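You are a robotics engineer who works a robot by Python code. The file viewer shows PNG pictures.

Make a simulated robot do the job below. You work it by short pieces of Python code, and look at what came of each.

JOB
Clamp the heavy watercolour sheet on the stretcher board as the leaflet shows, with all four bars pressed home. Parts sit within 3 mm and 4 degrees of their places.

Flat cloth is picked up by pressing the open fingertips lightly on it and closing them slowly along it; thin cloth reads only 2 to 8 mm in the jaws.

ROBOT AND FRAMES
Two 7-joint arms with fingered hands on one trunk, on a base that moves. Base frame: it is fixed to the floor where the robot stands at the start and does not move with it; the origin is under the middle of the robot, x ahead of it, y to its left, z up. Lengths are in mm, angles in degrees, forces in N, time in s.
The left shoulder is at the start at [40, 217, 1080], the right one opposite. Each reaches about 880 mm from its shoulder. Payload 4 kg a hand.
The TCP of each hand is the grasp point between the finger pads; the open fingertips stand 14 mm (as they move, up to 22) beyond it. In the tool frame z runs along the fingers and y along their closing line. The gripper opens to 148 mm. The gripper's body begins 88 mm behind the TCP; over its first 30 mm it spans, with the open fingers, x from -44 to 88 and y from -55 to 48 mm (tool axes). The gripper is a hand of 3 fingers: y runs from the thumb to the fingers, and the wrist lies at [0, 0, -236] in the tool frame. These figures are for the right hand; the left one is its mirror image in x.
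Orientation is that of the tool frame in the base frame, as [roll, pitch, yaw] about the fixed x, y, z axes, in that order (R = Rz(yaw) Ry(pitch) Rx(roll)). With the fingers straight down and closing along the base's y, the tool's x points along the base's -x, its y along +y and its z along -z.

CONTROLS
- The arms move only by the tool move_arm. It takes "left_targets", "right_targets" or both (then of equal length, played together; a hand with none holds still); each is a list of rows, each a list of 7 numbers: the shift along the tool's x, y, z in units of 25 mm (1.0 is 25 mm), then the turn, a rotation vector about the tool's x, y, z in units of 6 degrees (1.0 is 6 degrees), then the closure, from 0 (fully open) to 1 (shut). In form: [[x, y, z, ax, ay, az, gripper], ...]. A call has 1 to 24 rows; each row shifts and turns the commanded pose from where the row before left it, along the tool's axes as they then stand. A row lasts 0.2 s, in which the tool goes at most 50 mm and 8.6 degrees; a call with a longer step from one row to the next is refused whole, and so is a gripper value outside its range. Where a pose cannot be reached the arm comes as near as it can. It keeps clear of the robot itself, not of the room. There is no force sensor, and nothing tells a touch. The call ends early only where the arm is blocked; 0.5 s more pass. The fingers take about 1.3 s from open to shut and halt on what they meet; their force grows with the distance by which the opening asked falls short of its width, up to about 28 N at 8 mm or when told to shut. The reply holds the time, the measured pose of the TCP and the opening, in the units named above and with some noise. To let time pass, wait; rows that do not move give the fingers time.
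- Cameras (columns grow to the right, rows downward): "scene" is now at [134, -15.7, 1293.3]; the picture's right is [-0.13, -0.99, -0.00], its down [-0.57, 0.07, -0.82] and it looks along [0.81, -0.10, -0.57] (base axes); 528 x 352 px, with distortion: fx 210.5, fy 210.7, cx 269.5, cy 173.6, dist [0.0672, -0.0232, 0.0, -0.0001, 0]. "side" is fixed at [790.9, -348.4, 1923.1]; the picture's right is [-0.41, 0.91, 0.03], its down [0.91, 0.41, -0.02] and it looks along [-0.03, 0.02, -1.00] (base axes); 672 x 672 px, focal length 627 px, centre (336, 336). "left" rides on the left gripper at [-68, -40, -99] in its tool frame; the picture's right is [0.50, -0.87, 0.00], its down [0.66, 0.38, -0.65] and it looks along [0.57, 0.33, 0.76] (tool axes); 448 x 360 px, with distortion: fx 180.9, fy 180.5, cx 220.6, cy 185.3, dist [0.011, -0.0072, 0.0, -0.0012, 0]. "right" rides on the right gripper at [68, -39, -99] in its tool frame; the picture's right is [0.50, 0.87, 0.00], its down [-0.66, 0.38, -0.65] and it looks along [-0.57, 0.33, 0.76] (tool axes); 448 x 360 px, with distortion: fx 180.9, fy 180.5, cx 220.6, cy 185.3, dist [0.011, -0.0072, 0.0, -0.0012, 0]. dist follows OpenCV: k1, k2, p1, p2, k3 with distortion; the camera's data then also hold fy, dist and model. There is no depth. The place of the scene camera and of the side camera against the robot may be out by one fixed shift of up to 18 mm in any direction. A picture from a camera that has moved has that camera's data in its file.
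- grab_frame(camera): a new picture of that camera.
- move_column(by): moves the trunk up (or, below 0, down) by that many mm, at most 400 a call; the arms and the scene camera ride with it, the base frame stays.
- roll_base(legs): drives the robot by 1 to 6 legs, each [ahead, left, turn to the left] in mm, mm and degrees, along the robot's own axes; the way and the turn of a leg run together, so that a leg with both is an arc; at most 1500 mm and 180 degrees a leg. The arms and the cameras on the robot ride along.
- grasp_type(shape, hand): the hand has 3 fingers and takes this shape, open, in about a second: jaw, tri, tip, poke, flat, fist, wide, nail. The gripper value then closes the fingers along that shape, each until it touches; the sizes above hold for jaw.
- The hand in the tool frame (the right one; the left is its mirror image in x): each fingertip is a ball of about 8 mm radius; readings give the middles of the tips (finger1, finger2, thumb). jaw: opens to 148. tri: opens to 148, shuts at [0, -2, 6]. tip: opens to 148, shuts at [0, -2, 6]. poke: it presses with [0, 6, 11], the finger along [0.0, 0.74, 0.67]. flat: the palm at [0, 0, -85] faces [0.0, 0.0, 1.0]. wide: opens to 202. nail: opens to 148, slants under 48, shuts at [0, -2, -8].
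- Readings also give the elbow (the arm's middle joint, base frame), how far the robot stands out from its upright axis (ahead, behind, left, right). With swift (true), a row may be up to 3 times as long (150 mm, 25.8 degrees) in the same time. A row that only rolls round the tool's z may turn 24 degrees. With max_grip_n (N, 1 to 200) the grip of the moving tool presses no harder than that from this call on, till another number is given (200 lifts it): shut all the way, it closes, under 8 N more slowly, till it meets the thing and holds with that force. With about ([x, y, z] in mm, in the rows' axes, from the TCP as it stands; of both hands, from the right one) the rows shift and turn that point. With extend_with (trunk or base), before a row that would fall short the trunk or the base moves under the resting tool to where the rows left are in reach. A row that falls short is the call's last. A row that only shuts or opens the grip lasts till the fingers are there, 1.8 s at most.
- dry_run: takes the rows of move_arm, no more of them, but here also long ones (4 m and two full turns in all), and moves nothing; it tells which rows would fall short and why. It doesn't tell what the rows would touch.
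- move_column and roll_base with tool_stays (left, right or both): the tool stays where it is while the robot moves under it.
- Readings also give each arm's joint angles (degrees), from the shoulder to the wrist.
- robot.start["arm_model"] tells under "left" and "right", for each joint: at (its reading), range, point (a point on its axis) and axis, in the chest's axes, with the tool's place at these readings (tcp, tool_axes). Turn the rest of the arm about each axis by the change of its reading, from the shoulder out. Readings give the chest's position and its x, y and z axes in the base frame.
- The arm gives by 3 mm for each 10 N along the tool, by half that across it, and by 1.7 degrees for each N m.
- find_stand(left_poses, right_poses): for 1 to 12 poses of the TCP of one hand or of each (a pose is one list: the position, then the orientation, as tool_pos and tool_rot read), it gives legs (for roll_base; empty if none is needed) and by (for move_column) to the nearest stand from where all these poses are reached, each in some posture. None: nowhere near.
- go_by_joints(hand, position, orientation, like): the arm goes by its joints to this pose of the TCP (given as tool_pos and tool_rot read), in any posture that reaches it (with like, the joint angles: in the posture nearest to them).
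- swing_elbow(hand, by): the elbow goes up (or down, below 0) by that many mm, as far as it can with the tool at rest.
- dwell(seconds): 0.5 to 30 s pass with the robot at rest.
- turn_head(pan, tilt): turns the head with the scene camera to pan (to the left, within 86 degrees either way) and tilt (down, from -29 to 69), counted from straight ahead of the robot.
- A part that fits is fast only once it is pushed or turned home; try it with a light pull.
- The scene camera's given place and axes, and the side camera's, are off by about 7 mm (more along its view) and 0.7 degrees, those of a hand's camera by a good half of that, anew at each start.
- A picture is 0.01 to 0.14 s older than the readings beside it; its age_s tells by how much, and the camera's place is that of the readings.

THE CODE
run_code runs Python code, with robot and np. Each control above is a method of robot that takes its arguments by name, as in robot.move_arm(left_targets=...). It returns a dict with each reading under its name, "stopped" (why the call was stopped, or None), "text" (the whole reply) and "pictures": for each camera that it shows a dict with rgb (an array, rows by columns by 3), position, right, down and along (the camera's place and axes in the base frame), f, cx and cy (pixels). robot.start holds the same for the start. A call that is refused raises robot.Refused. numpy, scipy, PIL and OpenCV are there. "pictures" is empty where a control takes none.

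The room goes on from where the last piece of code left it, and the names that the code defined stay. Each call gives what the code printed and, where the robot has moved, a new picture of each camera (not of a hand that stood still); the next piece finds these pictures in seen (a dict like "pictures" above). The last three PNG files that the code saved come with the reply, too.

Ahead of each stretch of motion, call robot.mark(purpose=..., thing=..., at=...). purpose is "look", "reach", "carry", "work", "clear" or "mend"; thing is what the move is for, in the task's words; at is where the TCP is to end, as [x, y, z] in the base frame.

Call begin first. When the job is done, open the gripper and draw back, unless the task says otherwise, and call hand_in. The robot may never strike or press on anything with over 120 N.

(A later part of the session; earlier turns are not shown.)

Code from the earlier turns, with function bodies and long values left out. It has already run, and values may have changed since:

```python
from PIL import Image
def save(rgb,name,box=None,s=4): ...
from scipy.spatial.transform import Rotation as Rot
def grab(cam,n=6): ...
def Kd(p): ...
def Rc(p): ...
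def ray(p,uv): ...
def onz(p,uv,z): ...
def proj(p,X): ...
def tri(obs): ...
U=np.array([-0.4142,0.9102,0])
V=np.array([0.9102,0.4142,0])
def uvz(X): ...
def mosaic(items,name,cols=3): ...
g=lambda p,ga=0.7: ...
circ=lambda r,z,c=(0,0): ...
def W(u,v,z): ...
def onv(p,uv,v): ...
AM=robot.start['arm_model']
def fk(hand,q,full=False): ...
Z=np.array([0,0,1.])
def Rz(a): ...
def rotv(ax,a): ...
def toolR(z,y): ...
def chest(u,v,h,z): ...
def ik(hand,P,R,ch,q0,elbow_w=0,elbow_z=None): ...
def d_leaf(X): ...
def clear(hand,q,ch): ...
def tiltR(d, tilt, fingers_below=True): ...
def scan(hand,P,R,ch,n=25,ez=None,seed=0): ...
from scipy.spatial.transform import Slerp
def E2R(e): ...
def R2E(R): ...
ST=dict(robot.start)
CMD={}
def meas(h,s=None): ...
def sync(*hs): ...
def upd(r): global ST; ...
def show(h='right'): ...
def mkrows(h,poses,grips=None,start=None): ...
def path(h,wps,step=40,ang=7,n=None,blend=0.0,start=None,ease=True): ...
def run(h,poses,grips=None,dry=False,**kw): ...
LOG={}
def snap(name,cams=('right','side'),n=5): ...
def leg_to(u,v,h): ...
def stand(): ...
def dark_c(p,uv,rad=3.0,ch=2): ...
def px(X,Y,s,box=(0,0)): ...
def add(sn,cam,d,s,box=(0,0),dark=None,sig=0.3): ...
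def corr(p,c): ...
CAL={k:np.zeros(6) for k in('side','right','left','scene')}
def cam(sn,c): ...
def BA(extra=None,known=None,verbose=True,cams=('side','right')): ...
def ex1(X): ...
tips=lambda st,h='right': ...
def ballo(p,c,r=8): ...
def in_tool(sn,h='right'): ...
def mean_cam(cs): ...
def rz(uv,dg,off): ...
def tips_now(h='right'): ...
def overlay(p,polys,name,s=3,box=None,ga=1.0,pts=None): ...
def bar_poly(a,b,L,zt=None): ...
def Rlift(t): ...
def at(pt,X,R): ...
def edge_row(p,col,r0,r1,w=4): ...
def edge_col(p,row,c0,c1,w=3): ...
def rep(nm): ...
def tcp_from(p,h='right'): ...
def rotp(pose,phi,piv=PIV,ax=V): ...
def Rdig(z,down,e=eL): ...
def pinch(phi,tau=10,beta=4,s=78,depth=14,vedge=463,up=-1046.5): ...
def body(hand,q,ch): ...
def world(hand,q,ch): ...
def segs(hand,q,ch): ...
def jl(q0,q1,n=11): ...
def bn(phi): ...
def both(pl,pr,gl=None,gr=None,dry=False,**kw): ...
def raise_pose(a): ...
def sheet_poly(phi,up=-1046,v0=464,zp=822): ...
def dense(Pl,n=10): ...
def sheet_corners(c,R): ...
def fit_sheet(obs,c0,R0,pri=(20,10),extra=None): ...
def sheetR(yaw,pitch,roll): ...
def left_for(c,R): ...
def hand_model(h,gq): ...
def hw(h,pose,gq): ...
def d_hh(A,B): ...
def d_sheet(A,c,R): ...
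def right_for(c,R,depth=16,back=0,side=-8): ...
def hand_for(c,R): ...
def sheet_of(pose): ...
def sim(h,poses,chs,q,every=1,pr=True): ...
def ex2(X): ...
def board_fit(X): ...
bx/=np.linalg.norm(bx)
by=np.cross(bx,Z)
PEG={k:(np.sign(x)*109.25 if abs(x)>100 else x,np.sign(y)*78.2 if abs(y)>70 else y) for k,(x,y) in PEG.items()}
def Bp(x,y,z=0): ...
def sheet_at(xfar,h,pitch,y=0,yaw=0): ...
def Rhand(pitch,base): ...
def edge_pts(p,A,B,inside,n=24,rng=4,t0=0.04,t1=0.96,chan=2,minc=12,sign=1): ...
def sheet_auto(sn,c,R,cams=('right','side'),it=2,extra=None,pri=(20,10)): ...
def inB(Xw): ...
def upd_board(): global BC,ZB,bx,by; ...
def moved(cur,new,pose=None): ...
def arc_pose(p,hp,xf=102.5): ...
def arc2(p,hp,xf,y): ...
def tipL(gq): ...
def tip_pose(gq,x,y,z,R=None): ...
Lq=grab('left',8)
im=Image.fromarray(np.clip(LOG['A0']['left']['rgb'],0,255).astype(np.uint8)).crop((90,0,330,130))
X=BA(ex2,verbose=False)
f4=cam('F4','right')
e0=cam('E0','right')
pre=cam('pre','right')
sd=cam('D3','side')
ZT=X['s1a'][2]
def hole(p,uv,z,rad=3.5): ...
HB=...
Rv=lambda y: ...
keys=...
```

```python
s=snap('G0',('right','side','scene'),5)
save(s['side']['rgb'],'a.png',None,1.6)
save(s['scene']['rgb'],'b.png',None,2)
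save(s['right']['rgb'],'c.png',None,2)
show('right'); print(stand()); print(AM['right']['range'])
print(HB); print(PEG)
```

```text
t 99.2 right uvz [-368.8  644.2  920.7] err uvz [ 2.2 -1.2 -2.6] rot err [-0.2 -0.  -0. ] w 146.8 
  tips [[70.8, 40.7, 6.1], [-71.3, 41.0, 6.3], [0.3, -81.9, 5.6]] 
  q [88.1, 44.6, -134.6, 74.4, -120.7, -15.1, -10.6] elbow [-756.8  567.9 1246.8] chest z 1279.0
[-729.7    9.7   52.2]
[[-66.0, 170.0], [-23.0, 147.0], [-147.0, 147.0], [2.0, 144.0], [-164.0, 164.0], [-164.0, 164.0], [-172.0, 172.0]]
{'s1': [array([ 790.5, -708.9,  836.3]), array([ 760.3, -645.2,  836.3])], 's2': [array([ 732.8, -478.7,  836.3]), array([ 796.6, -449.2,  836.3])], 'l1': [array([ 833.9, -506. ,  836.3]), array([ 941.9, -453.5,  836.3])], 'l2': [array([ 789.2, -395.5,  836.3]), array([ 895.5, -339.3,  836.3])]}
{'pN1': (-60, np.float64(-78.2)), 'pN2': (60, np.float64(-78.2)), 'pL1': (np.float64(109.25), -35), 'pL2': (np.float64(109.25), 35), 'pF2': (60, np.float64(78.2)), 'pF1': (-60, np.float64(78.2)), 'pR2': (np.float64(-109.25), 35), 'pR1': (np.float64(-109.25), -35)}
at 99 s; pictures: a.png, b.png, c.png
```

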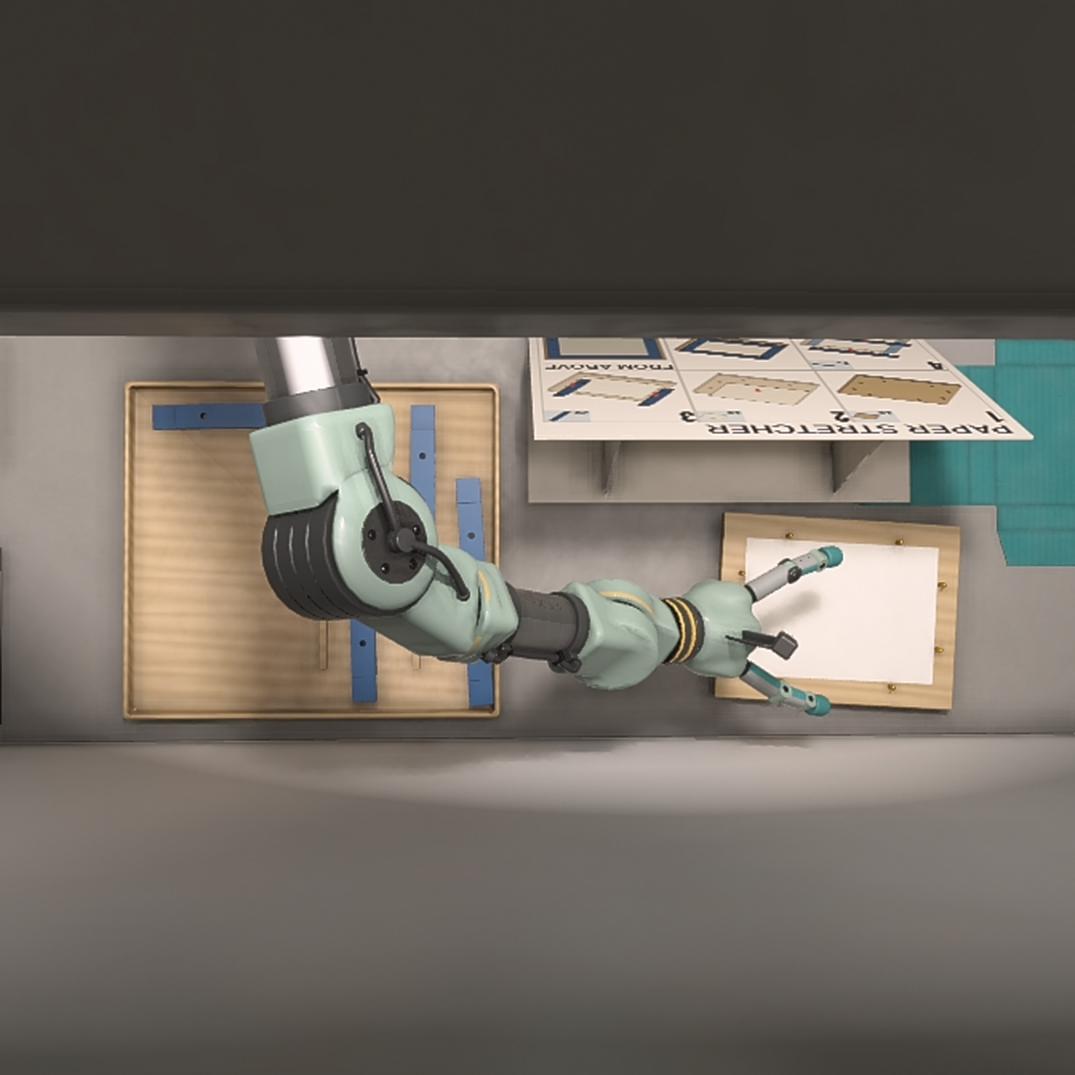

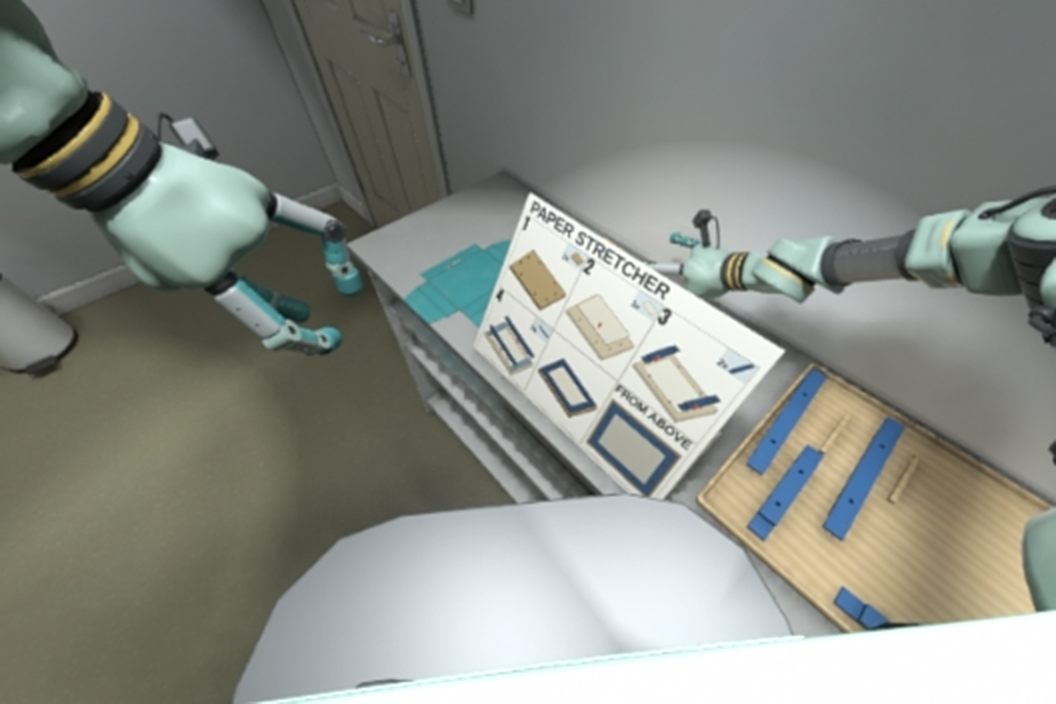

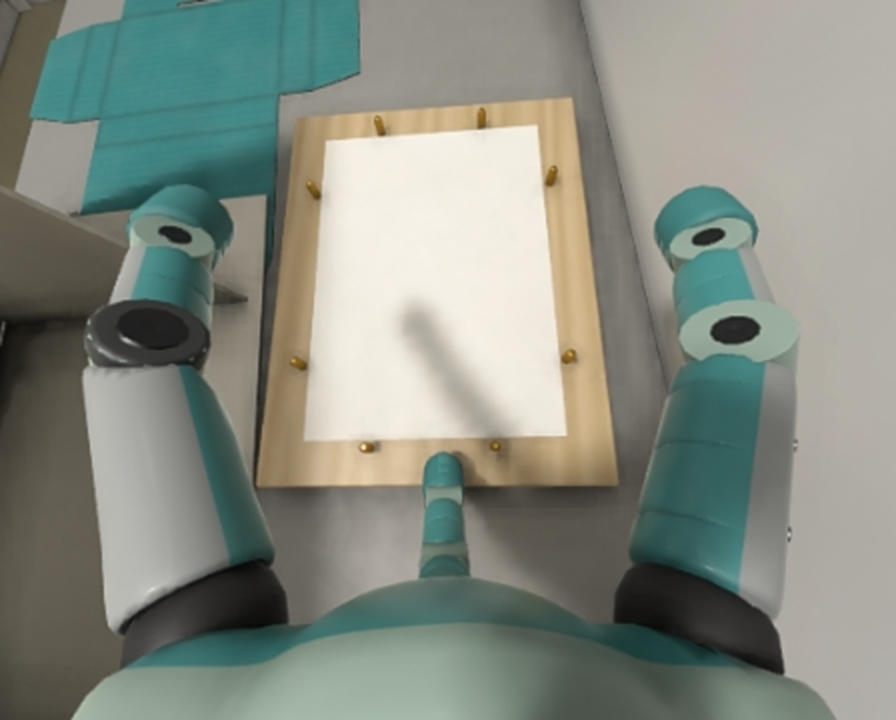

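```python
Rv=lambda y: toolR(-Z,y)
def gpose(c,y,z,off=7.5,tilt=0):
    R=Rv(y); 
    if tilt: R=rotv(U,tilt)@R
    c=np.array([c[0],c[1],z]); return (c+off*R[:,1],R)
mid=lambda k:(HB[k][0]+HB[k][1])/2
def perp(k,like):
    e=HB[k][1]-HB[k][0]; n=np.cross(Z,e); n/=np.linalg.norm(n); return n if n@like>0 else -n
TP={'s2':gpose(mid('s2'),perp('s2',-U),840),'l1':gpose(mid('l1'),perp('l1',-U),840),'l2':gpose(mid('l2')-20*U,perp('l2',-U),840),
    's1':gpose(mid('s1'),perp('s1',V),840),'s1b':gpose(mid('s1'),perp('s1',-V),840),
    'L':gpose(Bp(109.25,0,0),-bx,855),'R':gpose(Bp(-109.25,0,0),-bx,855),'N':gpose(Bp(0,-78.2,0),by,855),'F':gpose(Bp(0,78.2,0),by,855)}
q0=[88,45,-135,74,-121,40,-60]
for st in [(-729.7,9.7,52.2,1279),(-560,15,45,1279),(-500,15,45,1279),(-500,15,30,1279),(-450,15,30,1279),(-500,15,20,1279),(-450,15,45,1279)]:
    ch=chest(*st); print(st)
    for k,p in TP.items():
        best=None
        for ez in (1300,1250,1200):
            q,e=ik('right',*p,ch,q0,elbow_z=ez)
            if best is None or e<best[1]-0.5: best=(q,e)
        print('  ',k,best[0].round(),round(best[1],1),clear('right',best[0],ch))
```

```text
R [  85.   16. -145.   36.  -60.   66.  -45.] 0.5 {'up': 139, 'fore': 105, 'hand': 149, 'wall': 140, 'elbow': [-605.0, 487.0, 1226.0]}
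   N [  76.    0. -127.   12.  -78.   76. -136.] 24.3 {'up': 120, 'fore': 39, 'hand': 66, 'wall': 223, 'elbow': [-539.0, 399.0, 1176.0]}
   F [  75.   10. -114.   11.  -85.   63. -141.] 84.6 {'up': 95, 'fore': 70, 'hand': 155, 'wall': 135, 'elbow': [-579.0, 448.0, 1177.0]}
(-560, 15, 45, 1279)
   s2 [  21.   93.  -72.  121. -133.   54.  -20.] 0.1 {'up': 306, 'fore': 125, 'hand': 125, 'wall': 266, 'elbow': [-935.0, 462.0, 1277.0]}
   l1 [  21.   93.  -68.   96. -105.   50.  -56.] 0.1 {'up': 307, 'fore': 228, 'hand': 228, 'wall': 160, 'elbow': [-935.0, 463.0, 1279.0]}
   l2 [ 100.   80. -145.   99. -110.   53.  -42.] 0.0 {'up': 276, 'fore': 160, 'hand': 160, 'wall': 155, 'elbow': [-878.0, 506.0, 1272.0]}
   s1 [  76.  122. -133.  115. -123.   44. -146.] 0.0 {'up': 350, 'fore': 315, 'hand': 313, 'wall': 337, 'elbow': [-1035.0, 301.0, 1302.0]}
   s1b [  78.  124. -135.  117. -126.   45.   34.] 0.0 {'up': 350, 'fore': 317, 'hand': 313, 'wall': 352, 'elbow': [-1039.0, 285.0, 1299.0]}
   L [  76.    1. -120.   11.  -84.   75.  -53.] 33.4 {'up': 101, 'fore': 61, 'hand': 130, 'wall': 160, 'elbow': [-425.0, 431.0, 1176.0]}
   R [  95.   32. -145.   75.  -78.   50.  -26.] 0.0 {'up': 198, 'fore': 139, 'hand': 150, 'wall': 139, 'elbow': [-588.0, 548.0, 1287.0]}
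   N [  93.   15. -145.   65.  -70.   52. -112.] 0.1 {'up': 189, 'fore': 83, 'hand': 86, 'wall': 203, 'elbow': [-485.0, 502.0, 1276.0]}
   F [  76.   12. -132.   12.  -69.   75. -156.] 25.0 {'up': 89, 'fore': 83, 'hand': 212, 'wall': 77, 'elbow': [-477.0, 478.0, 1176.0]}
(-500, 15, 45, 1279)
   s2 [  50.  100. -104.  118. -128.   47.  -28.] 0.0 {'up': 296, 'fore': 125, 'hand': 125, 'wall': 266, 'elbow': [-903.0, 432.0, 1295.0]}
   l1 [ 37.  97. -89.  90. -94.  45. -68.] 0.0 {'up': 286, 'fore': 226, 'hand': 228, 'wall': 160, 'elbow': [-889.0, 449.0, 1291.0]}
   l2 [ 103.   89. -145.   97. -111.   57.  -53.] 0.0 {'up': 260, 'fore': 158, 'hand': 160, 'wall': 155, 'elbow': [-862.0, 473.0, 1262.0]}
   s1 [  78.  126. -134.  105. -110.   43. -166.] 0.0 {'up': 341, 'fore': 315, 'hand': 313, 'wall': 337, 'elbow': [-982.0, 274.0, 1301.0]}
   s1b [  79.  128. -135.  107. -113.   44.   15.] 0.0 {'up': 342, 'fore': 317, 'hand': 313, 'wall': 352, 'elbow': [-985.0, 258.0, 1300.0]}
   L [  78.    4. -145.   14.  -58.   77.  -59.] 5.8 {'up': 98, 'fore': 72, 'hand': 157, 'wall': 132, 'elbow': [-383.0, 451.0, 1181.0]}
   R [  97.   42. -145.   84.  -87.   48.  -22.] 0.0 {'up': 203, 'fore': 142, 'hand': 150, 'wall': 139, 'elbow': [-585.0, 559.0, 1293.0]}
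   N [  96.   24. -145.   79.  -80.   48. -102.] 0.0 {'up': 204, 'fore': 86, 'hand': 86, 'wall': 203, 'elbow': [-474.0, 529.0, 1293.0]}
   F [  78.   17. -145.   16.  -56.   76. -160.] 3.8 {'up': 99, 'fore': 97, 'hand': 238, 'wall': 51, 'elbow': [-444.0, 499.0, 1185.0]}
(-500, 15, 30, 1279)
   s2 [  99.   78. -145.  113. -125.   55.  -33.] 0.0 {'up': 320, 'fore': 125, 'hand': 125, 'wall': 266, 'elbow': [-925.0, 416.0, 1271.0]}
   l1 [  98.   73. -145.   85.  -94.   51.  -68.] 0.0 {'up': 307, 'fore': 226, 'hand': 228, 'wall': 160, 'elbow': [-904.0, 436.0, 1274.0]}
   l2 [  97.   61. -145.   89.  -96.   49.  -53.] 0.0 {'up': 273, 'fore': 157, 'hand': 160, 'wall': 155, 'elbow': [-842.0, 478.0, 1281.0]}
   s1 [  62.  104. -116.  107. -112.   44. -156.] 0.0 {'up': 374, 'fore': 315, 'hand': 313, 'wall': 337, 'elbow': [-1010.0, 282.0, 1299.0]}
   s1b [  66.  106. -120.  109. -115.   44.   25.] 0.0 {'up': 376, 'fore': 317, 'hand': 313, 'wall': 352, 'elbow': [-1015.0, 268.0, 1298.0]}
   L [  75.  -10. -115.   11.  -92.   74.  -56.] 42.4 {'up': 114, 'fore': 54, 'hand': 118, 'wall': 171, 'elbow': [-421.0, 407.0, 1176.0]}
   R [  93.   18. -145.   66.  -71.   52.  -38.] 0.1 {'up': 191, 'fore': 128, 'hand': 150, 'wall': 139, 'elbow': [-576.0, 511.0, 1278.0]}
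   N [  92.    2. -145.   59.  -66.   55. -121.] 0.1 {'up': 180, 'fore': 78, 'hand': 86, 'wall': 203, 'elbow': [-480.0, 471.0, 1267.0]}
   F [  75.    1. -117.   11.  -88.   74. -157.] 38.9 {'up': 93, 'fore': 74, 'hand': 194, 'wall': 96, 'elbow': [-475.0, 450.0, 1176.0]}
(-450, 15, 30, 1279)
   s2 [ 101.   86. -145.  110. -123.   57.  -46.] 0.0 {'up': 313, 'fore': 125, 'hand': 125, 'wall': 266, 'elbow': [-909.0, 377.0, 1265.0]}
   l1 [  98.   77. -145.   80.  -90.   52.  -79.] 0.0 {'up': 289, 'fore': 221, 'hand': 228, 'wall': 160, 'elbow': [-873.0, 418.0, 1270.0]}
   l2 [  98.   67. -145.   87.  -95.   50.  -62.] 0.0 {'up': 260, 'fore': 153, 'hand': 160, 'wall': 155, 'elbow': [-824.0, 458.0, 1278.0]}
   s1 [  52.  105. -111.   99.  -96.   36. -170.] 0.4 {'up': 362, 'fore': 314, 'hand': 312, 'wall': 337, 'elbow': [-958.0, 286.0, 1312.0]}
   s1b [  69.  109. -123.  101. -104.   43.    9.] 0.0 {'up': 368, 'fore': 317, 'hand': 313, 'wall': 352, 'elbow': [-970.0, 253.0, 1299.0]}
   L [  76.   -7. -131.   12.  -76.   77.  -61.] 20.3 {'up': 106, 'fore': 60, 'hand': 140, 'wall': 149, 'elbow': [-386.0, 421.0, 1176.0]}
   R [  95.   26. -145.   74.  -77.   49.  -35.] 0.0 {'up': 199, 'fore': 132, 'hand': 150, 'wall': 139, 'elbow': [-572.0, 520.0, 1287.0]}
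   N [  95.    9. -145.   71.  -73.   49. -114.] 0.0 {'up': 199, 'fore': 82, 'hand': 86, 'wall': 203, 'elbow': [-471.0, 492.0, 1286.0]}
   F [  77.    4. -133.   12.  -70.   76. -163.] 21.9 {'up': 90, 'fore': 78, 'hand': 214, 'wall': 75, 'elbow': [-445.0, 463.0, 1176.0]}
(-500, 15, 20, 1279)
   s2 [  98.   60. -145.  107. -117.   50.  -33.] 0.0 {'up': 331, 'fore': 125, 'hand': 125, 'wall': 266, 'elbow': [-912.0, 416.0, 1283.0]}
   l1 [  95.   56. -145.   78.  -84.   49.  -72.] 0.0 {'up': 313, 'fore': 225, 'hand': 228, 'wall': 160, 'elbow': [-890.0, 431.0, 1276.0]}
   l2 [  95.   45. -145.   81.  -86.   47.  -59.] 0.0 {'up': 273, 'fore': 154, 'hand': 160, 'wall': 155, 'elbow': [-826.0, 465.0, 1281.0]}
   s1 [  17.   93.  -64.  105. -114.   51. -157.] 0.1 {'up': 402, 'fore': 315, 'hand': 313, 'wall': 337, 'elbow': [-1028.0, 264.0, 1279.0]}
   s1b [  26.   95.  -74.  107. -116.   50.   25.] 0.0 {'up': 404, 'fore': 317, 'hand': 313, 'wall': 352, 'elbow': [-1031.0, 257.0, 1284.0]}
   L [  73.  -18. -104.   11. -106.   70.  -54.] 67.4 {'up': 135, 'fore': 44, 'hand': 91, 'wall': 199, 'elbow': [-445.0, 378.0, 1177.0]}
   R [  89.    4. -145.   50.  -64.   59.  -51.] 0.2 {'up': 165, 'fore': 109, 'hand': 149, 'wall': 140, 'elbow': [-569.0, 470.0, 1252.0]}
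   N [  86.  -12. -145.   39.  -63.   65. -136.] 0.4 {'up': 154, 'fore': 63, 'hand': 86, 'wall': 203, 'elbow': [-481.0, 423.0, 1230.0]}
   F [  74.   -8. -107.   11.  -99.   69. -155.] 64.1 {'up': 108, 'fore': 63, 'hand': 162, 'wall': 127, 'elbow': [-496.0, 419.0, 1177.0]}
(-450, 15, 45, 1279)
   s2 [  64.  105. -119.  114. -122.   45.  -41.] 0.0 {'up': 291, 'fore': 125, 'hand': 125, 'wall': 266, 'elbow': [-878.0, 399.0, 1299.0]}
   l1 [  45.   98. -101.   84.  -83.   42.  -81.] 0.0 {'up': 270, 'fore': 219, 'hand': 228, 'wall': 160, 'elbow': [-848.0, 438.0, 1293.0]}
   l2 [  21.   94.  -68.   94. -102.   50.  -61.] 0.1 {'up': 250, 'fore': 153, 'hand': 160, 'wall': 155, 'elbow': [-825.0, 462.0, 1280.0]}
   s1 [  63.  119. -136.   99.  -90.   24. -170.] 9.0 {'up': 328, 'fore': 303, 'hand': 303, 'wall': 341, 'elbow': [-915.0, 320.0, 1332.0]}
   s1b [  79.  129. -135.   98. -100.   42.   -2.] 0.0 {'up': 338, 'fore': 317, 'hand': 313, 'wall': 352, 'elbow': [-936.0, 251.0, 1300.0]}
   L [  87.   15. -145.   43.  -61.   63.  -45.] 0.3 {'up': 153, 'fore': 120, 'hand': 163, 'wall': 126, 'elbow': [-378.0, 501.0, 1239.0]}
   R [  98.   49. -145.   89.  -93.   49.  -22.] 0.0 {'up': 204, 'fore': 143, 'hand': 150, 'wall': 139, 'elbow': [-585.0, 561.0, 1294.0]}
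   N [  97.   31. -145.   88.  -89.   47.  -96.] 0.0 {'up': 208, 'fore': 86, 'hand': 86, 'wall': 203, 'elbow': [-470.0, 545.0, 1299.0]}
   F [  86.   27. -145.   39.  -59.   64. -151.] 0.4 {'up': 151, 'fore': 148, 'hand': 242, 'wall': 47, 'elbow': [-445.0, 534.0, 1233.0]}
at 99 s; pictures: none, as the robot has not moved
```

```python
p0,R0=CMD['right']
y=perp('s2',-U); e=np.cross(Z,y); e=e if e@V>0 else -e
G_s2=gpose(mid('s2')-18*e,y,840.0,off=7.9)
hov=(G_s2[0]+45*Z,G_s2[1])
sl=Slerp([0,1],Rot.from_matrix([R0,hov[1]])); S=lambda t:sl(t).as_matrix()
wps=[(W(-405,644,965),S(0.06)),(W(-560,635,965),S(0.5)),(W(-700,590,935),S(0.9)),(hov[0]+12*Z+8*V,hov[1]),hov]
P=path('right',wps,step=42,ang=7,blend=30)
print(len(P))
ch=(np.array(ST['chest position']),Rz(ST['robot x, y, heading'][2]))
q=sim('right',P,ch,np.array(ST['right_joint angles']),every=1)
gr=list(np.interp(np.arange(len(P)),[0,2,len(P)-5,len(P)],[0,0,0.65,0.65]))
for p,g_ in zip(P,gr):
    r=8+74*(1-g_); T=np.array([[.87*r,.5*r,6],[-.87*r,.5*r,6],[0,-r,6],[68,-39,-99]])@p[1].T+p[0]
    print(uvz(T).round().tolist())
run('right',P,gr,dry=True);
```

```text
15
   [  92.2   46.6 -137.7   78.7 -121.1  -13.1   -9.1] 0.0 {'up': 241, 'fore': 147, 'hand': 159, 'wall': 130, 'elbow': [-768.0, 568.0, 1270.0]}
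   [  99.5   50.2 -142.3   86.6 -121.5   -7.4   -8.6] 0.0 {'up': 272, 'fore': 152, 'hand': 154, 'wall': 137, 'elbow': [-793.0, 571.0, 1299.0]}
   [  99.3   56.7 -135.2   92.7  -90.6    7.7  -47.6] 0.0 {'up': 290, 'fore': 149, 'hand': 147, 'wall': 146, 'elbow': [-832.0, 573.0, 1296.0]}
   [ 101.8   60.5 -135.1   97.4 -104.7   16.6  -35. ] 0.0 {'up': 305, 'fore': 147, 'hand': 142, 'wall': 153, 'elbow': [-856.0, 571.0, 1301.0]}
   [ 105.6   63.3 -137.2  101.2 -108.3   24.3  -31.4] 0.0 {'up': 317, 'fore': 149, 'hand': 139, 'wall': 158, 'elbow': [-875.0, 568.0, 1309.0]}
   [ 109.5   65.7 -139.6  104.2 -109.4   31.8  -30.1] 0.0 {'up': 328, 'fore': 154, 'hand': 137, 'wall': 162, 'elbow': [-893.0, 565.0, 1316.0]}
   [ 112.8   67.9 -142.   107.1 -111.1   38.9  -28.2] 0.0 {'up': 336, 'fore': 157, 'hand': 132, 'wall': 168, 'elbow': [-908.0, 561.0, 1319.0]}
   [ 115.5   70.  -144.5  109.9 -113.2   45.6  -25.6] 0.0 {'up': 342, 'fore': 156, 'hand': 127, 'wall': 176, 'elbow': [-922.0, 558.0, 1320.0]}
   [ 116.6   72.5 -145.   112.2 -115.1   53.   -24.3] 0.0 {'up': 347, 'fore': 157, 'hand': 126, 'wall': 182, 'elbow': [-937.0, 554.0, 1316.0]}
   [ 117.    75.1 -145.   113.9 -116.7   60.3  -23.7] 0.0 {'up': 351, 'fore': 159, 'hand': 130, 'wall': 187, 'elbow': [-951.0, 549.0, 1310.0]}
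   [ 116.5   77.  -145.   116.2 -118.8   66.4  -21.2] 0.0 {'up': 353, 'fore': 155, 'hand': 131, 'wall': 196, 'elbow': [-962.0, 546.0, 1303.0]}
   [ 114.3   79.4 -145.   121.8 -124.4   68.9  -15.3] 0.0 {'up': 355, 'fore': 143, 'hand': 123, 'wall': 224, 'elbow': [-974.0, 541.0, 1293.0]}
   [ 110.5   80.3 -145.   127.3 -130.1   70.3   -7.7] 0.0 {'up': 355, 'fore': 133, 'hand': 120, 'wall': 255, 'elbow': [-979.0, 539.0, 1286.0]}
   [ 106.7   79.9 -145.   130.4 -134.1   70.1   -1.5] 0.0 {'up': 353, 'fore': 129, 'hand': 122, 'wall': 276, 'elbow': [-976.0, 540.0, 1281.0]}
   [ 104.1   78.8 -145.   131.  -136.2   68.4    1.9] 0.0 {'up': 350, 'fore': 127, 'hand': 123, 'wall': 284, 'elbow': [-970.0, 543.0, 1279.0]}
[[-363.0, 721.0, 964.0], [-429.0, 635.0, 871.0], [-350.0, 580.0, 976.0], [-419.0, 653.0, 1062.0]]
[[-394.0, 721.0, 982.0], [-460.0, 629.0, 895.0], [-373.0, 581.0, 997.0], [-442.0, 653.0, 1085.0]]
[[-430.0, 721.0, 980.0], [-495.0, 621.0, 903.0], [-398.0, 584.0, 999.0], [-464.0, 654.0, 1089.0]]
[[-468.0, 715.0, 975.0], [-526.0, 614.0, 912.0], [-427.0, 592.0, 995.0], [-488.0, 657.0, 1090.0]]
[[-506.0, 708.0, 970.0], [-556.0, 609.0, 920.0], [-457.0, 599.0, 990.0], [-512.0, 660.0, 1089.0]]
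[[-543.0, 700.0, 966.0], [-585.0, 605.0, 928.0], [-489.0, 605.0, 984.0], [-536.0, 663.0, 1088.0]]
[[-580.0, 688.0, 960.0], [-613.0, 597.0, 932.0], [-523.0, 607.0, 976.0], [-561.0, 663.0, 1083.0]]
[[-615.0, 672.0, 952.0], [-641.0, 587.0, 932.0], [-558.0, 603.0, 964.0], [-586.0, 660.0, 1073.0]]
[[-650.0, 655.0, 943.0], [-668.0, 578.0, 931.0], [-594.0, 599.0, 953.0], [-612.0, 656.0, 1063.0]]
[[-684.0, 637.0, 936.0], [-695.0, 569.0, 929.0], [-631.0, 593.0, 941.0], [-639.0, 653.0, 1051.0]]
[[-713.0, 614.0, 927.0], [-718.0, 555.0, 924.0], [-665.0, 580.0, 929.0], [-663.0, 643.0, 1038.0]]
[[-734.0, 582.0, 914.0], [-737.0, 524.0, 912.0], [-685.0, 550.0, 916.0], [-681.0, 615.0, 1023.0]]
[[-752.0, 547.0, 900.0], [-753.0, 488.0, 899.0], [-702.0, 516.0, 901.0], [-697.0, 583.0, 1006.0]]
[[-763.0, 523.0, 888.0], [-763.0, 464.0, 888.0], [-712.0, 493.0, 888.0], [-707.0, 561.0, 993.0]]
[[-764.0, 516.0, 879.0], [-764.0, 457.0, 879.0], [-713.0, 486.0, 879.0], [-708.0, 554.0, 984.0]]
every row is in reach
right fingertips at the last pose, as now bent (base frame): [[831.0, -484.0, 878.0], [702.0, -543.0, 878.0], [715.0, -402.0, 878.0]]
at 99 s; pictures: scene, side
```

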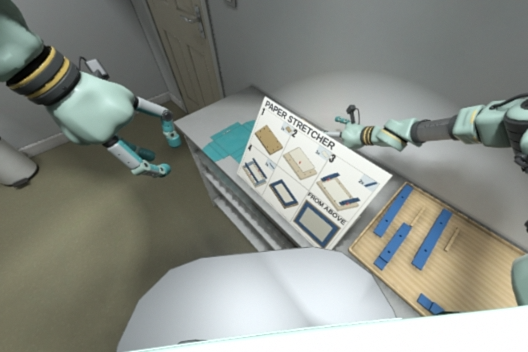

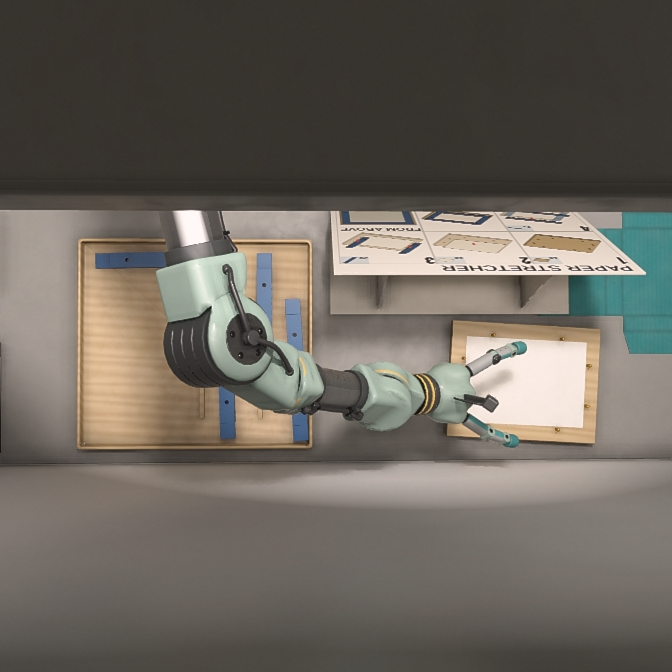

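```python
robot.mark(purpose='reach',thing='short bar',at=[float(x) for x in G_s2[0]])
r=run('right',P,gr); show('right')
s=snap('G1',('right','side'),5)
p=cam('G1','right')
polys=[bar_poly(*HB[k],183 if k[0]=='s' else 245) for k in HB]
overlay(p,[dense(x) for x in polys],'a.png',s=2.5,pts=[h_ for k in HB for h_ in HB[k]])
for k in ('s2','l2','l1'):
    for h_ in HB[k]:
        uv=proj(p,[h_])[0]; print(k,uv, uvz(hole(p,uv,ZT,5))-uvz(h_) if 5<uv[0]<440 and 5<uv[1]<355 else None)
```

```text
t 103.3 right uvz [-745.3  485.4  884.6] err uvz [ 1.7 -0.5 -0.4] rot err [-0.2  0.1 -0. ] w 52.3 
  tips [[28.7, 15.8, 5.9], [-28.2, 17.1, 6.2], [0.0, -34.8, 5.8]] 
  q [86.4, 81.5, -123.6, 131.6, -138.3, 75.0, -2.2] elbow [-982.2  538.9 1257.1] chest z 1278.0
s2 [207.2 153.1] [-0.5  0.8  0. ]
s2 [250.7  81.3] [-0.2  0.9  0. ]
l2 [195.6   6. ] [-0.2 -0.2  0. ]
l2 [-490.2 3496.6] None
l1 [323.5 115.3] [-1.6  1.   0. ]
l1 [476.1 -60.5] None
at 103 s; pictures: scene, right, side, a.png
```

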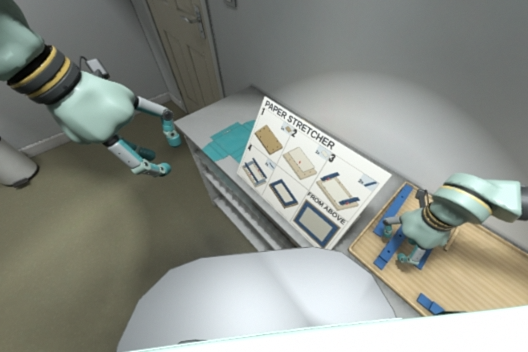

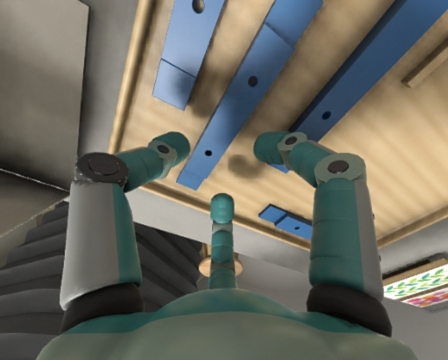

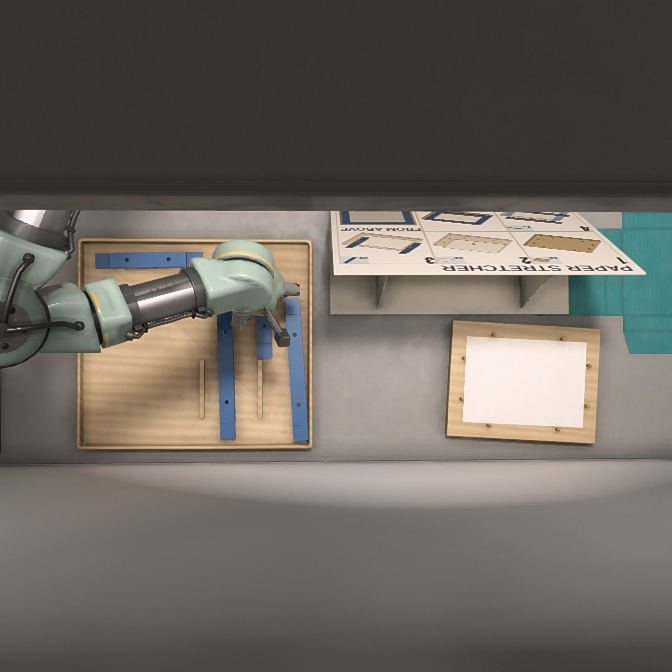

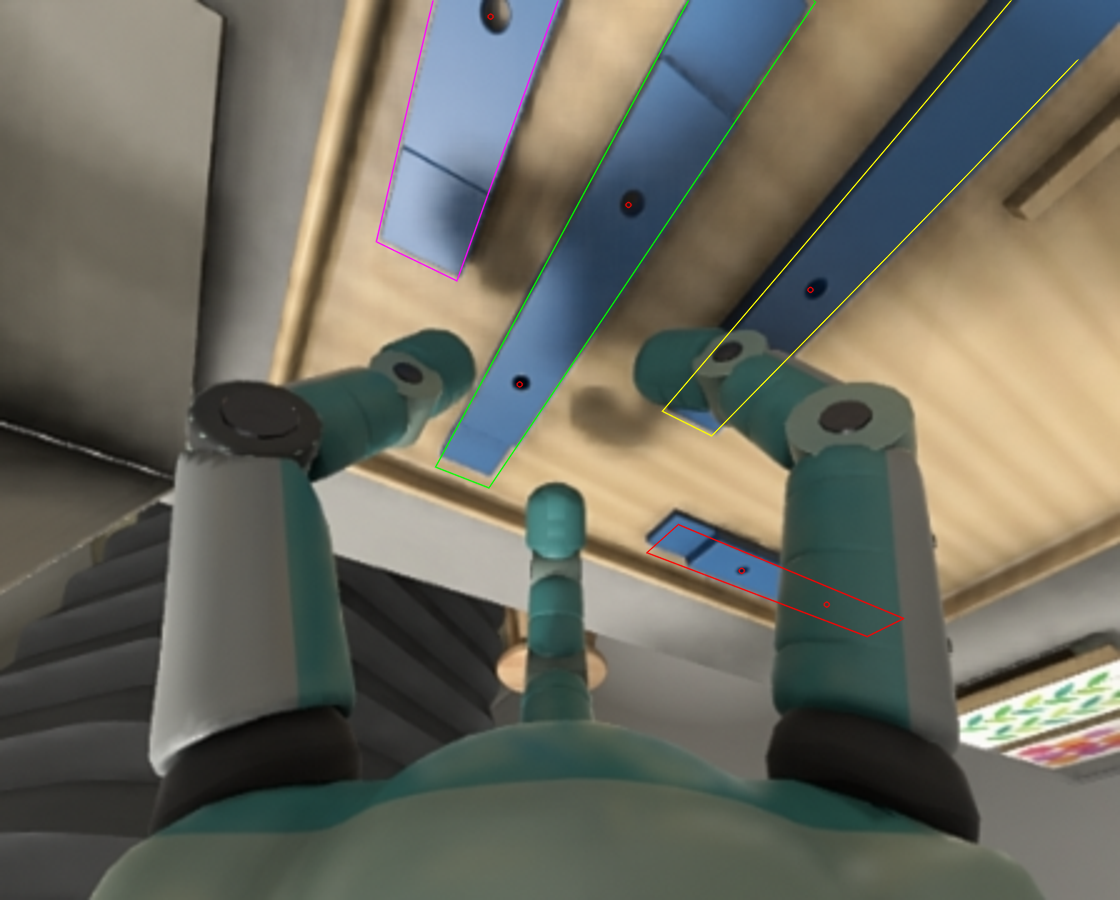

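```python
def off(h='right'): return meas(h)[0]-CMD[h][0]
tgt=G_s2[0]-0.4*U-1.5*V-off()
P=path('right',[(tgt,G_s2[1])],n=4)
r=run('right',P,0.65); show('right')
s=snap('G2',('right',),3); save(s['right']['rgb'],'a.png',None,2.5)
print(uvz(tips(ST)))
```

```text
t 104.7 right uvz [-745.3  484.   841.1] err uvz [ 3.8 -1.   0.7] rot err [-0.1  0.1 -0. ] w 52.0 
  tips [[28.7, 15.8, 5.9], [-28.2, 17.1, 6.2], [0.0, -34.8, 5.8]] 
  q [78.9, 77.6, -124.5, 126.7, -141.6, 66.9, 3.8] elbow [-963.5  546.  1242.2] chest z 1278.1
[[-760.9  512.8  835.3]
 [-762.6  455.9  834.9]
 [-710.5  483.8  835.2]]
at 105 s; pictures: scene, right, side, a.png
```

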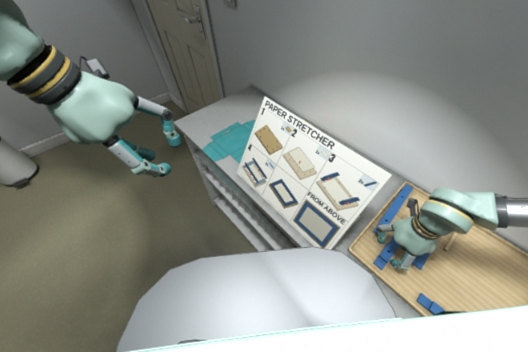

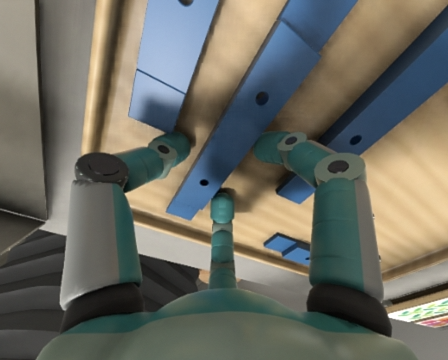

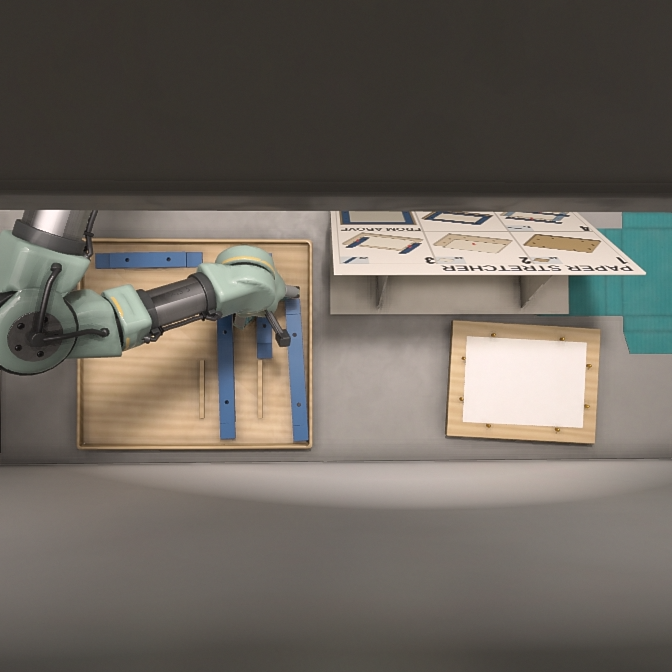

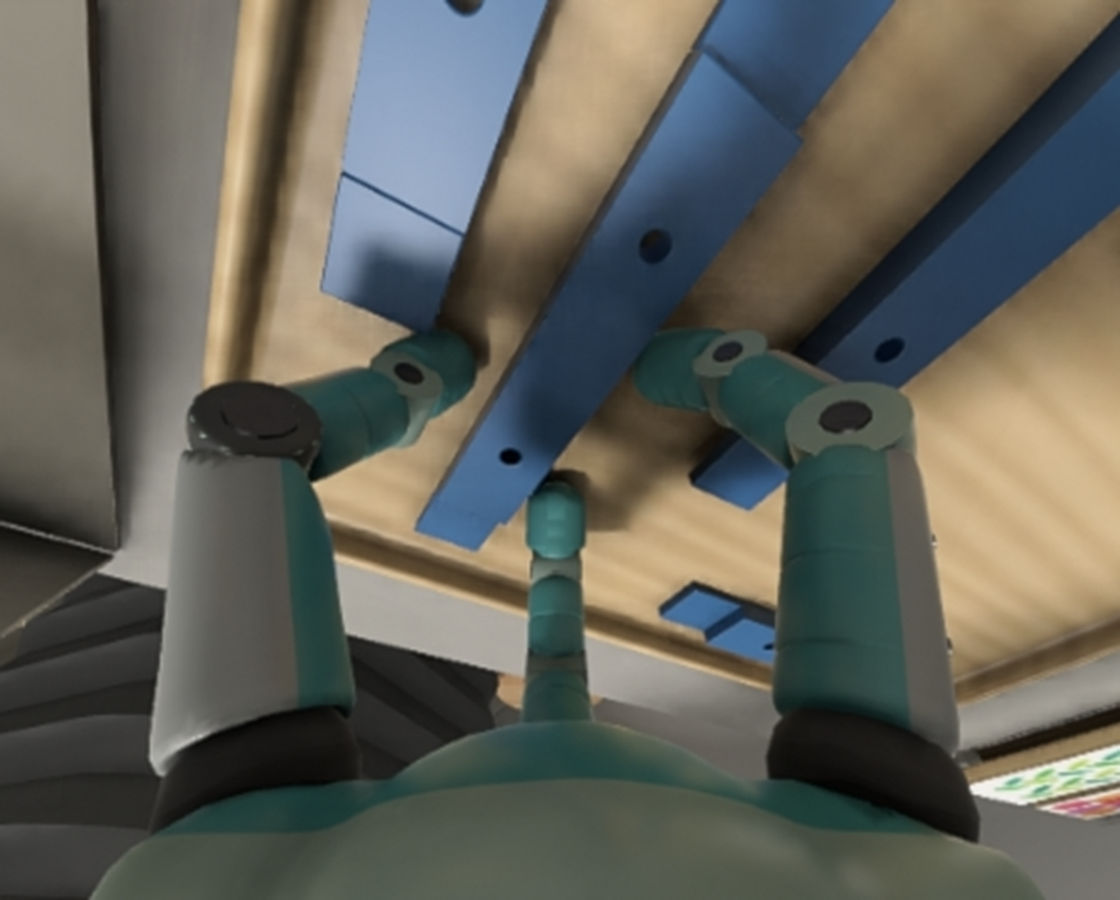

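```python
p,R=CMD['right']
a=(p-1.8*Z-1.2*U,R)
r=run('right',[a,a],[0.65,0.67],max_grip_n=15)
show('right')
r=run('right',[a],1.0,max_grip_n=15); show('right'); print(tips_now())
s=snap('G3',('right',),3); save(s['right']['rgb'],'a.png',None,2.5)
print(uvz(tips(ST)))
```

```text
t 105.9 right uvz [-746.7  483.7  839.7] err uvz [ 3.6 -1.3  1.1] rot err [-0.1  0.2 -0.1] w 48.9 
  tips [[27.0, 15.4, 5.0], [-27.6, 16.6, 5.3], [0.0, -34.8, 5.8]] 
  q [78.8, 77.7, -124.5, 126.8, -141.8, 66.8, 3.8] elbow [-962.4  543.9 1246.2] chest z 1279.0
t 106.8 right uvz [-744.3  484.6  840.7] err uvz [ 6.1 -0.4  2.1] rot err [ 0.2  0.1 -0.1] w 32.5 
  tips [[22.1, 12.7, 6.7], [-22.0, 11.6, 5.8], [0.4, -25.8, 6.4]] 
  q [78.8, 77.8, -124.5, 126.9, -141.8, 66.6, 3.8] elbow [-966.   543.2 1242. ] chest z 1279.0
[[ 775. -483.  832.]
 [ 736. -500.  832.]
 [ 739. -456.  831.]]
[[-756.8  506.8  834. ]
 [-756.   462.7  834.8]
 [-718.4  484.8  834.4]]
at 107 s; pictures: scene, right, side, a.png
```

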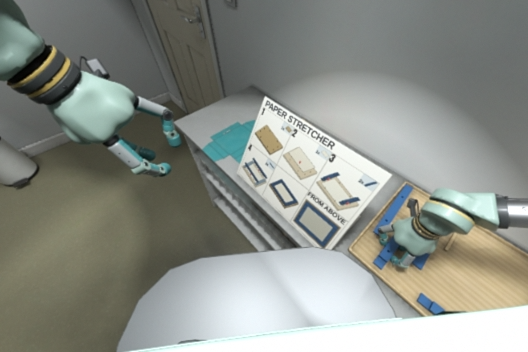

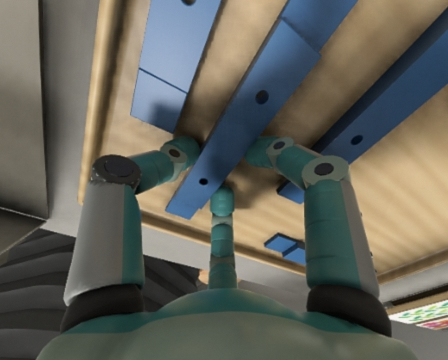

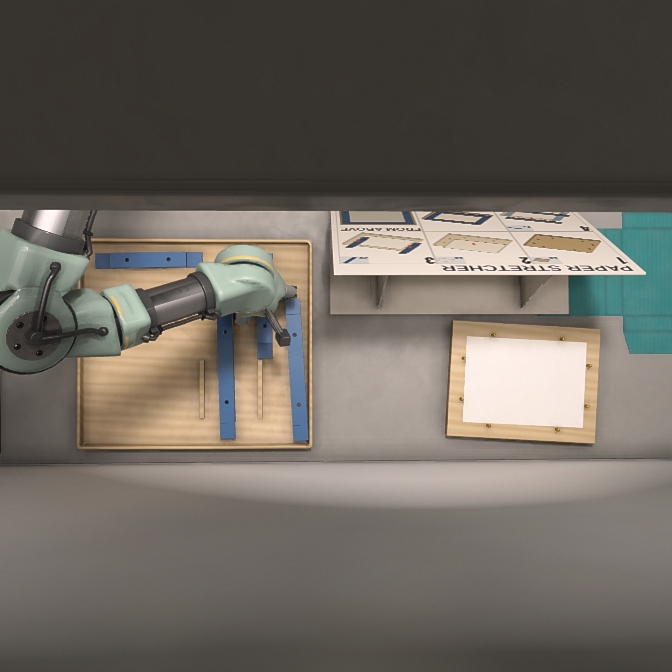

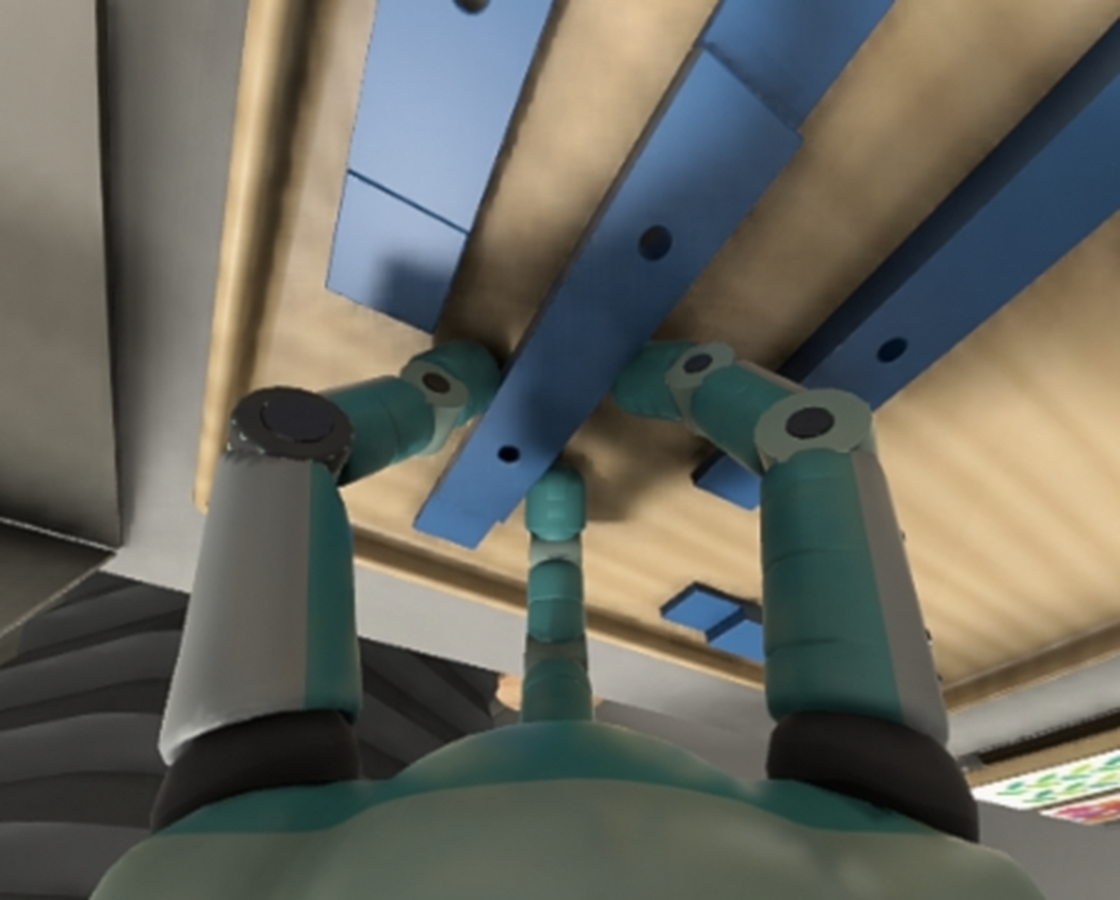

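```python
robot.mark(purpose='carry',thing='short bar',at=[float(x) for x in Bp(109.25,0,0)-7*bx-18*by+16*Z])
p,R=CMD['right']
r=run('right',[(p+z*Z,R) for z in (6,14,26,42,55)]); show('right')
s=snap('G4',('right','side'),5); save(s['right']['rgb'],'a.png',None,2.5)
```

```text
t 108.4 right uvz [-746.8  485.6  893.8] err uvz [3.5 0.6 0.2] rot err [-0.1  0.  -0.1] w 29.7 
  tips [[6.6, 10.2, 1.9], [-8.5, 9.1, 2.0], [-0.5, -27.4, 6.8]] 
  q [85.6, 83.1, -120.8, 132.8, -137.9, 77.2, -4.2] elbow [-990.5  529.8 1259.9] chest z 1278.5
at 108 s; pictures: scene, right, side, a.png
```

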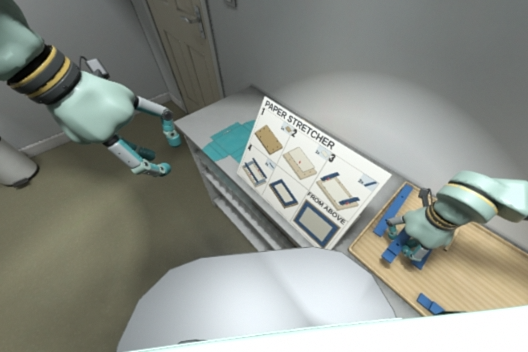

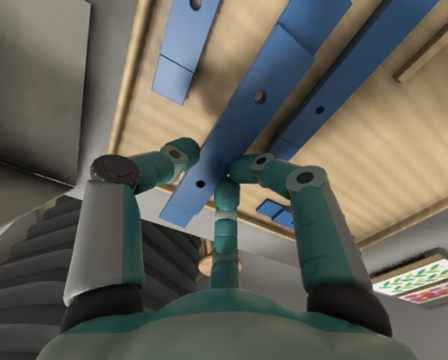

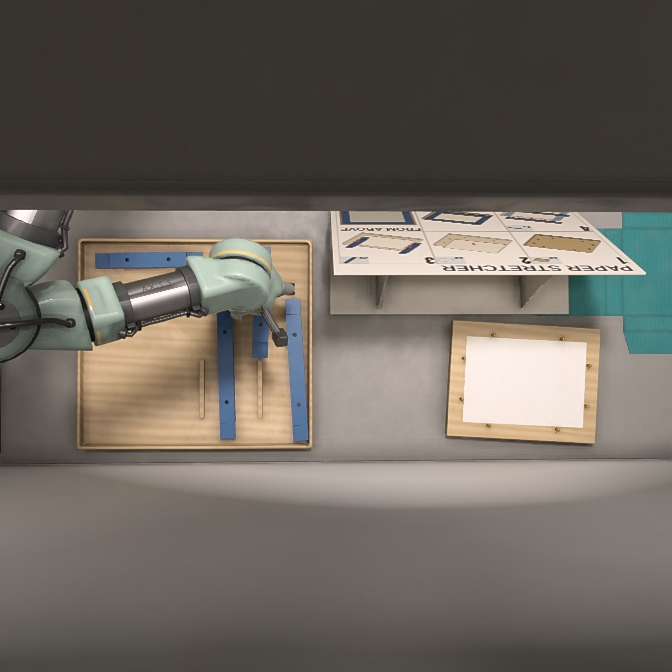

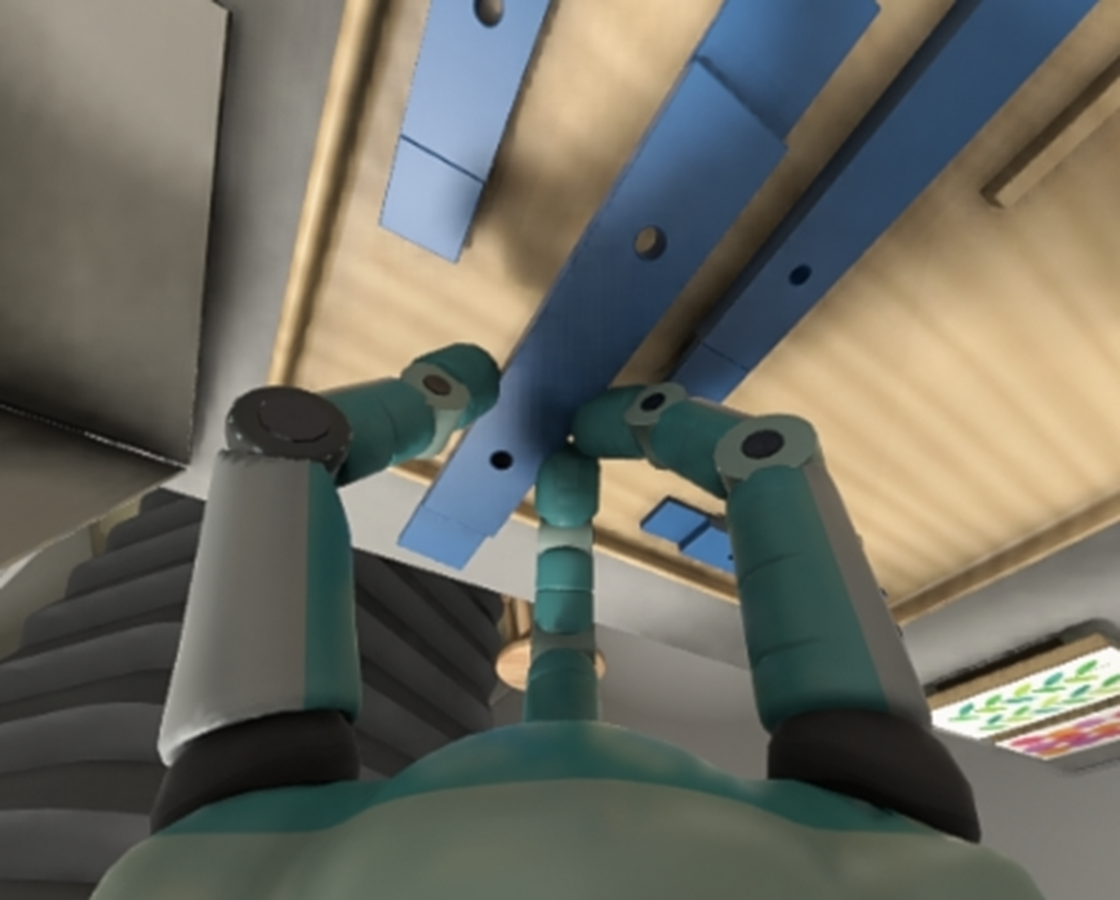

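```python
p=cam('G3','right'); k=2.5
P_=lambda x,y:[(x+.5)/k-.5,(y+.5)/k-.5]
h1=hole(p,P_(509,454),ZT,4); h2=hole(p,P_(655,242),ZT,7); c=(h1+h2)/2; e=(h2-h1)/np.linalg.norm(h2-h1); n=np.cross(Z,e)
print(uvz(h1),uvz(h2),np.linalg.norm(h2-h1))
for nm,uv,z in [('step far L',P_(707,47),ZT),('step far R',P_(802,138),ZT),('step near R',P_(503,521),ZT),('end near R',P_(473,548),ZT-6),('end near L bottom',P_(414,524),ZT-12)]:
    X_=onz(p,[uv],z)[0]-c; print(nm,X_@e,X_@n)
save(g(cam('G4','right'),0.8)['rgb'] if isinstance(g(cam('G4','right'),0.8),dict) else g(cam('G4','right'),0.8),'a.png',(150,0,370,240),5)
save(LOG['G4']['side']['rgb'],'b.png',(200,225,330,375),7)
```

```text
[-738.6  470.2  836.3] [-738.3  540.   836.3] 69.7967008574179
step far L 64.16303434592591 11.263531519920495
step far R 63.691979460383756 -13.389884050770865
step near R -63.206432439939704 -12.05948566399261
end near R -89.45038395976117 -11.403169416399546
end near L bottom -94.6421458349388 12.109558260833978
at 108 s; pictures: a.png, b.png
```

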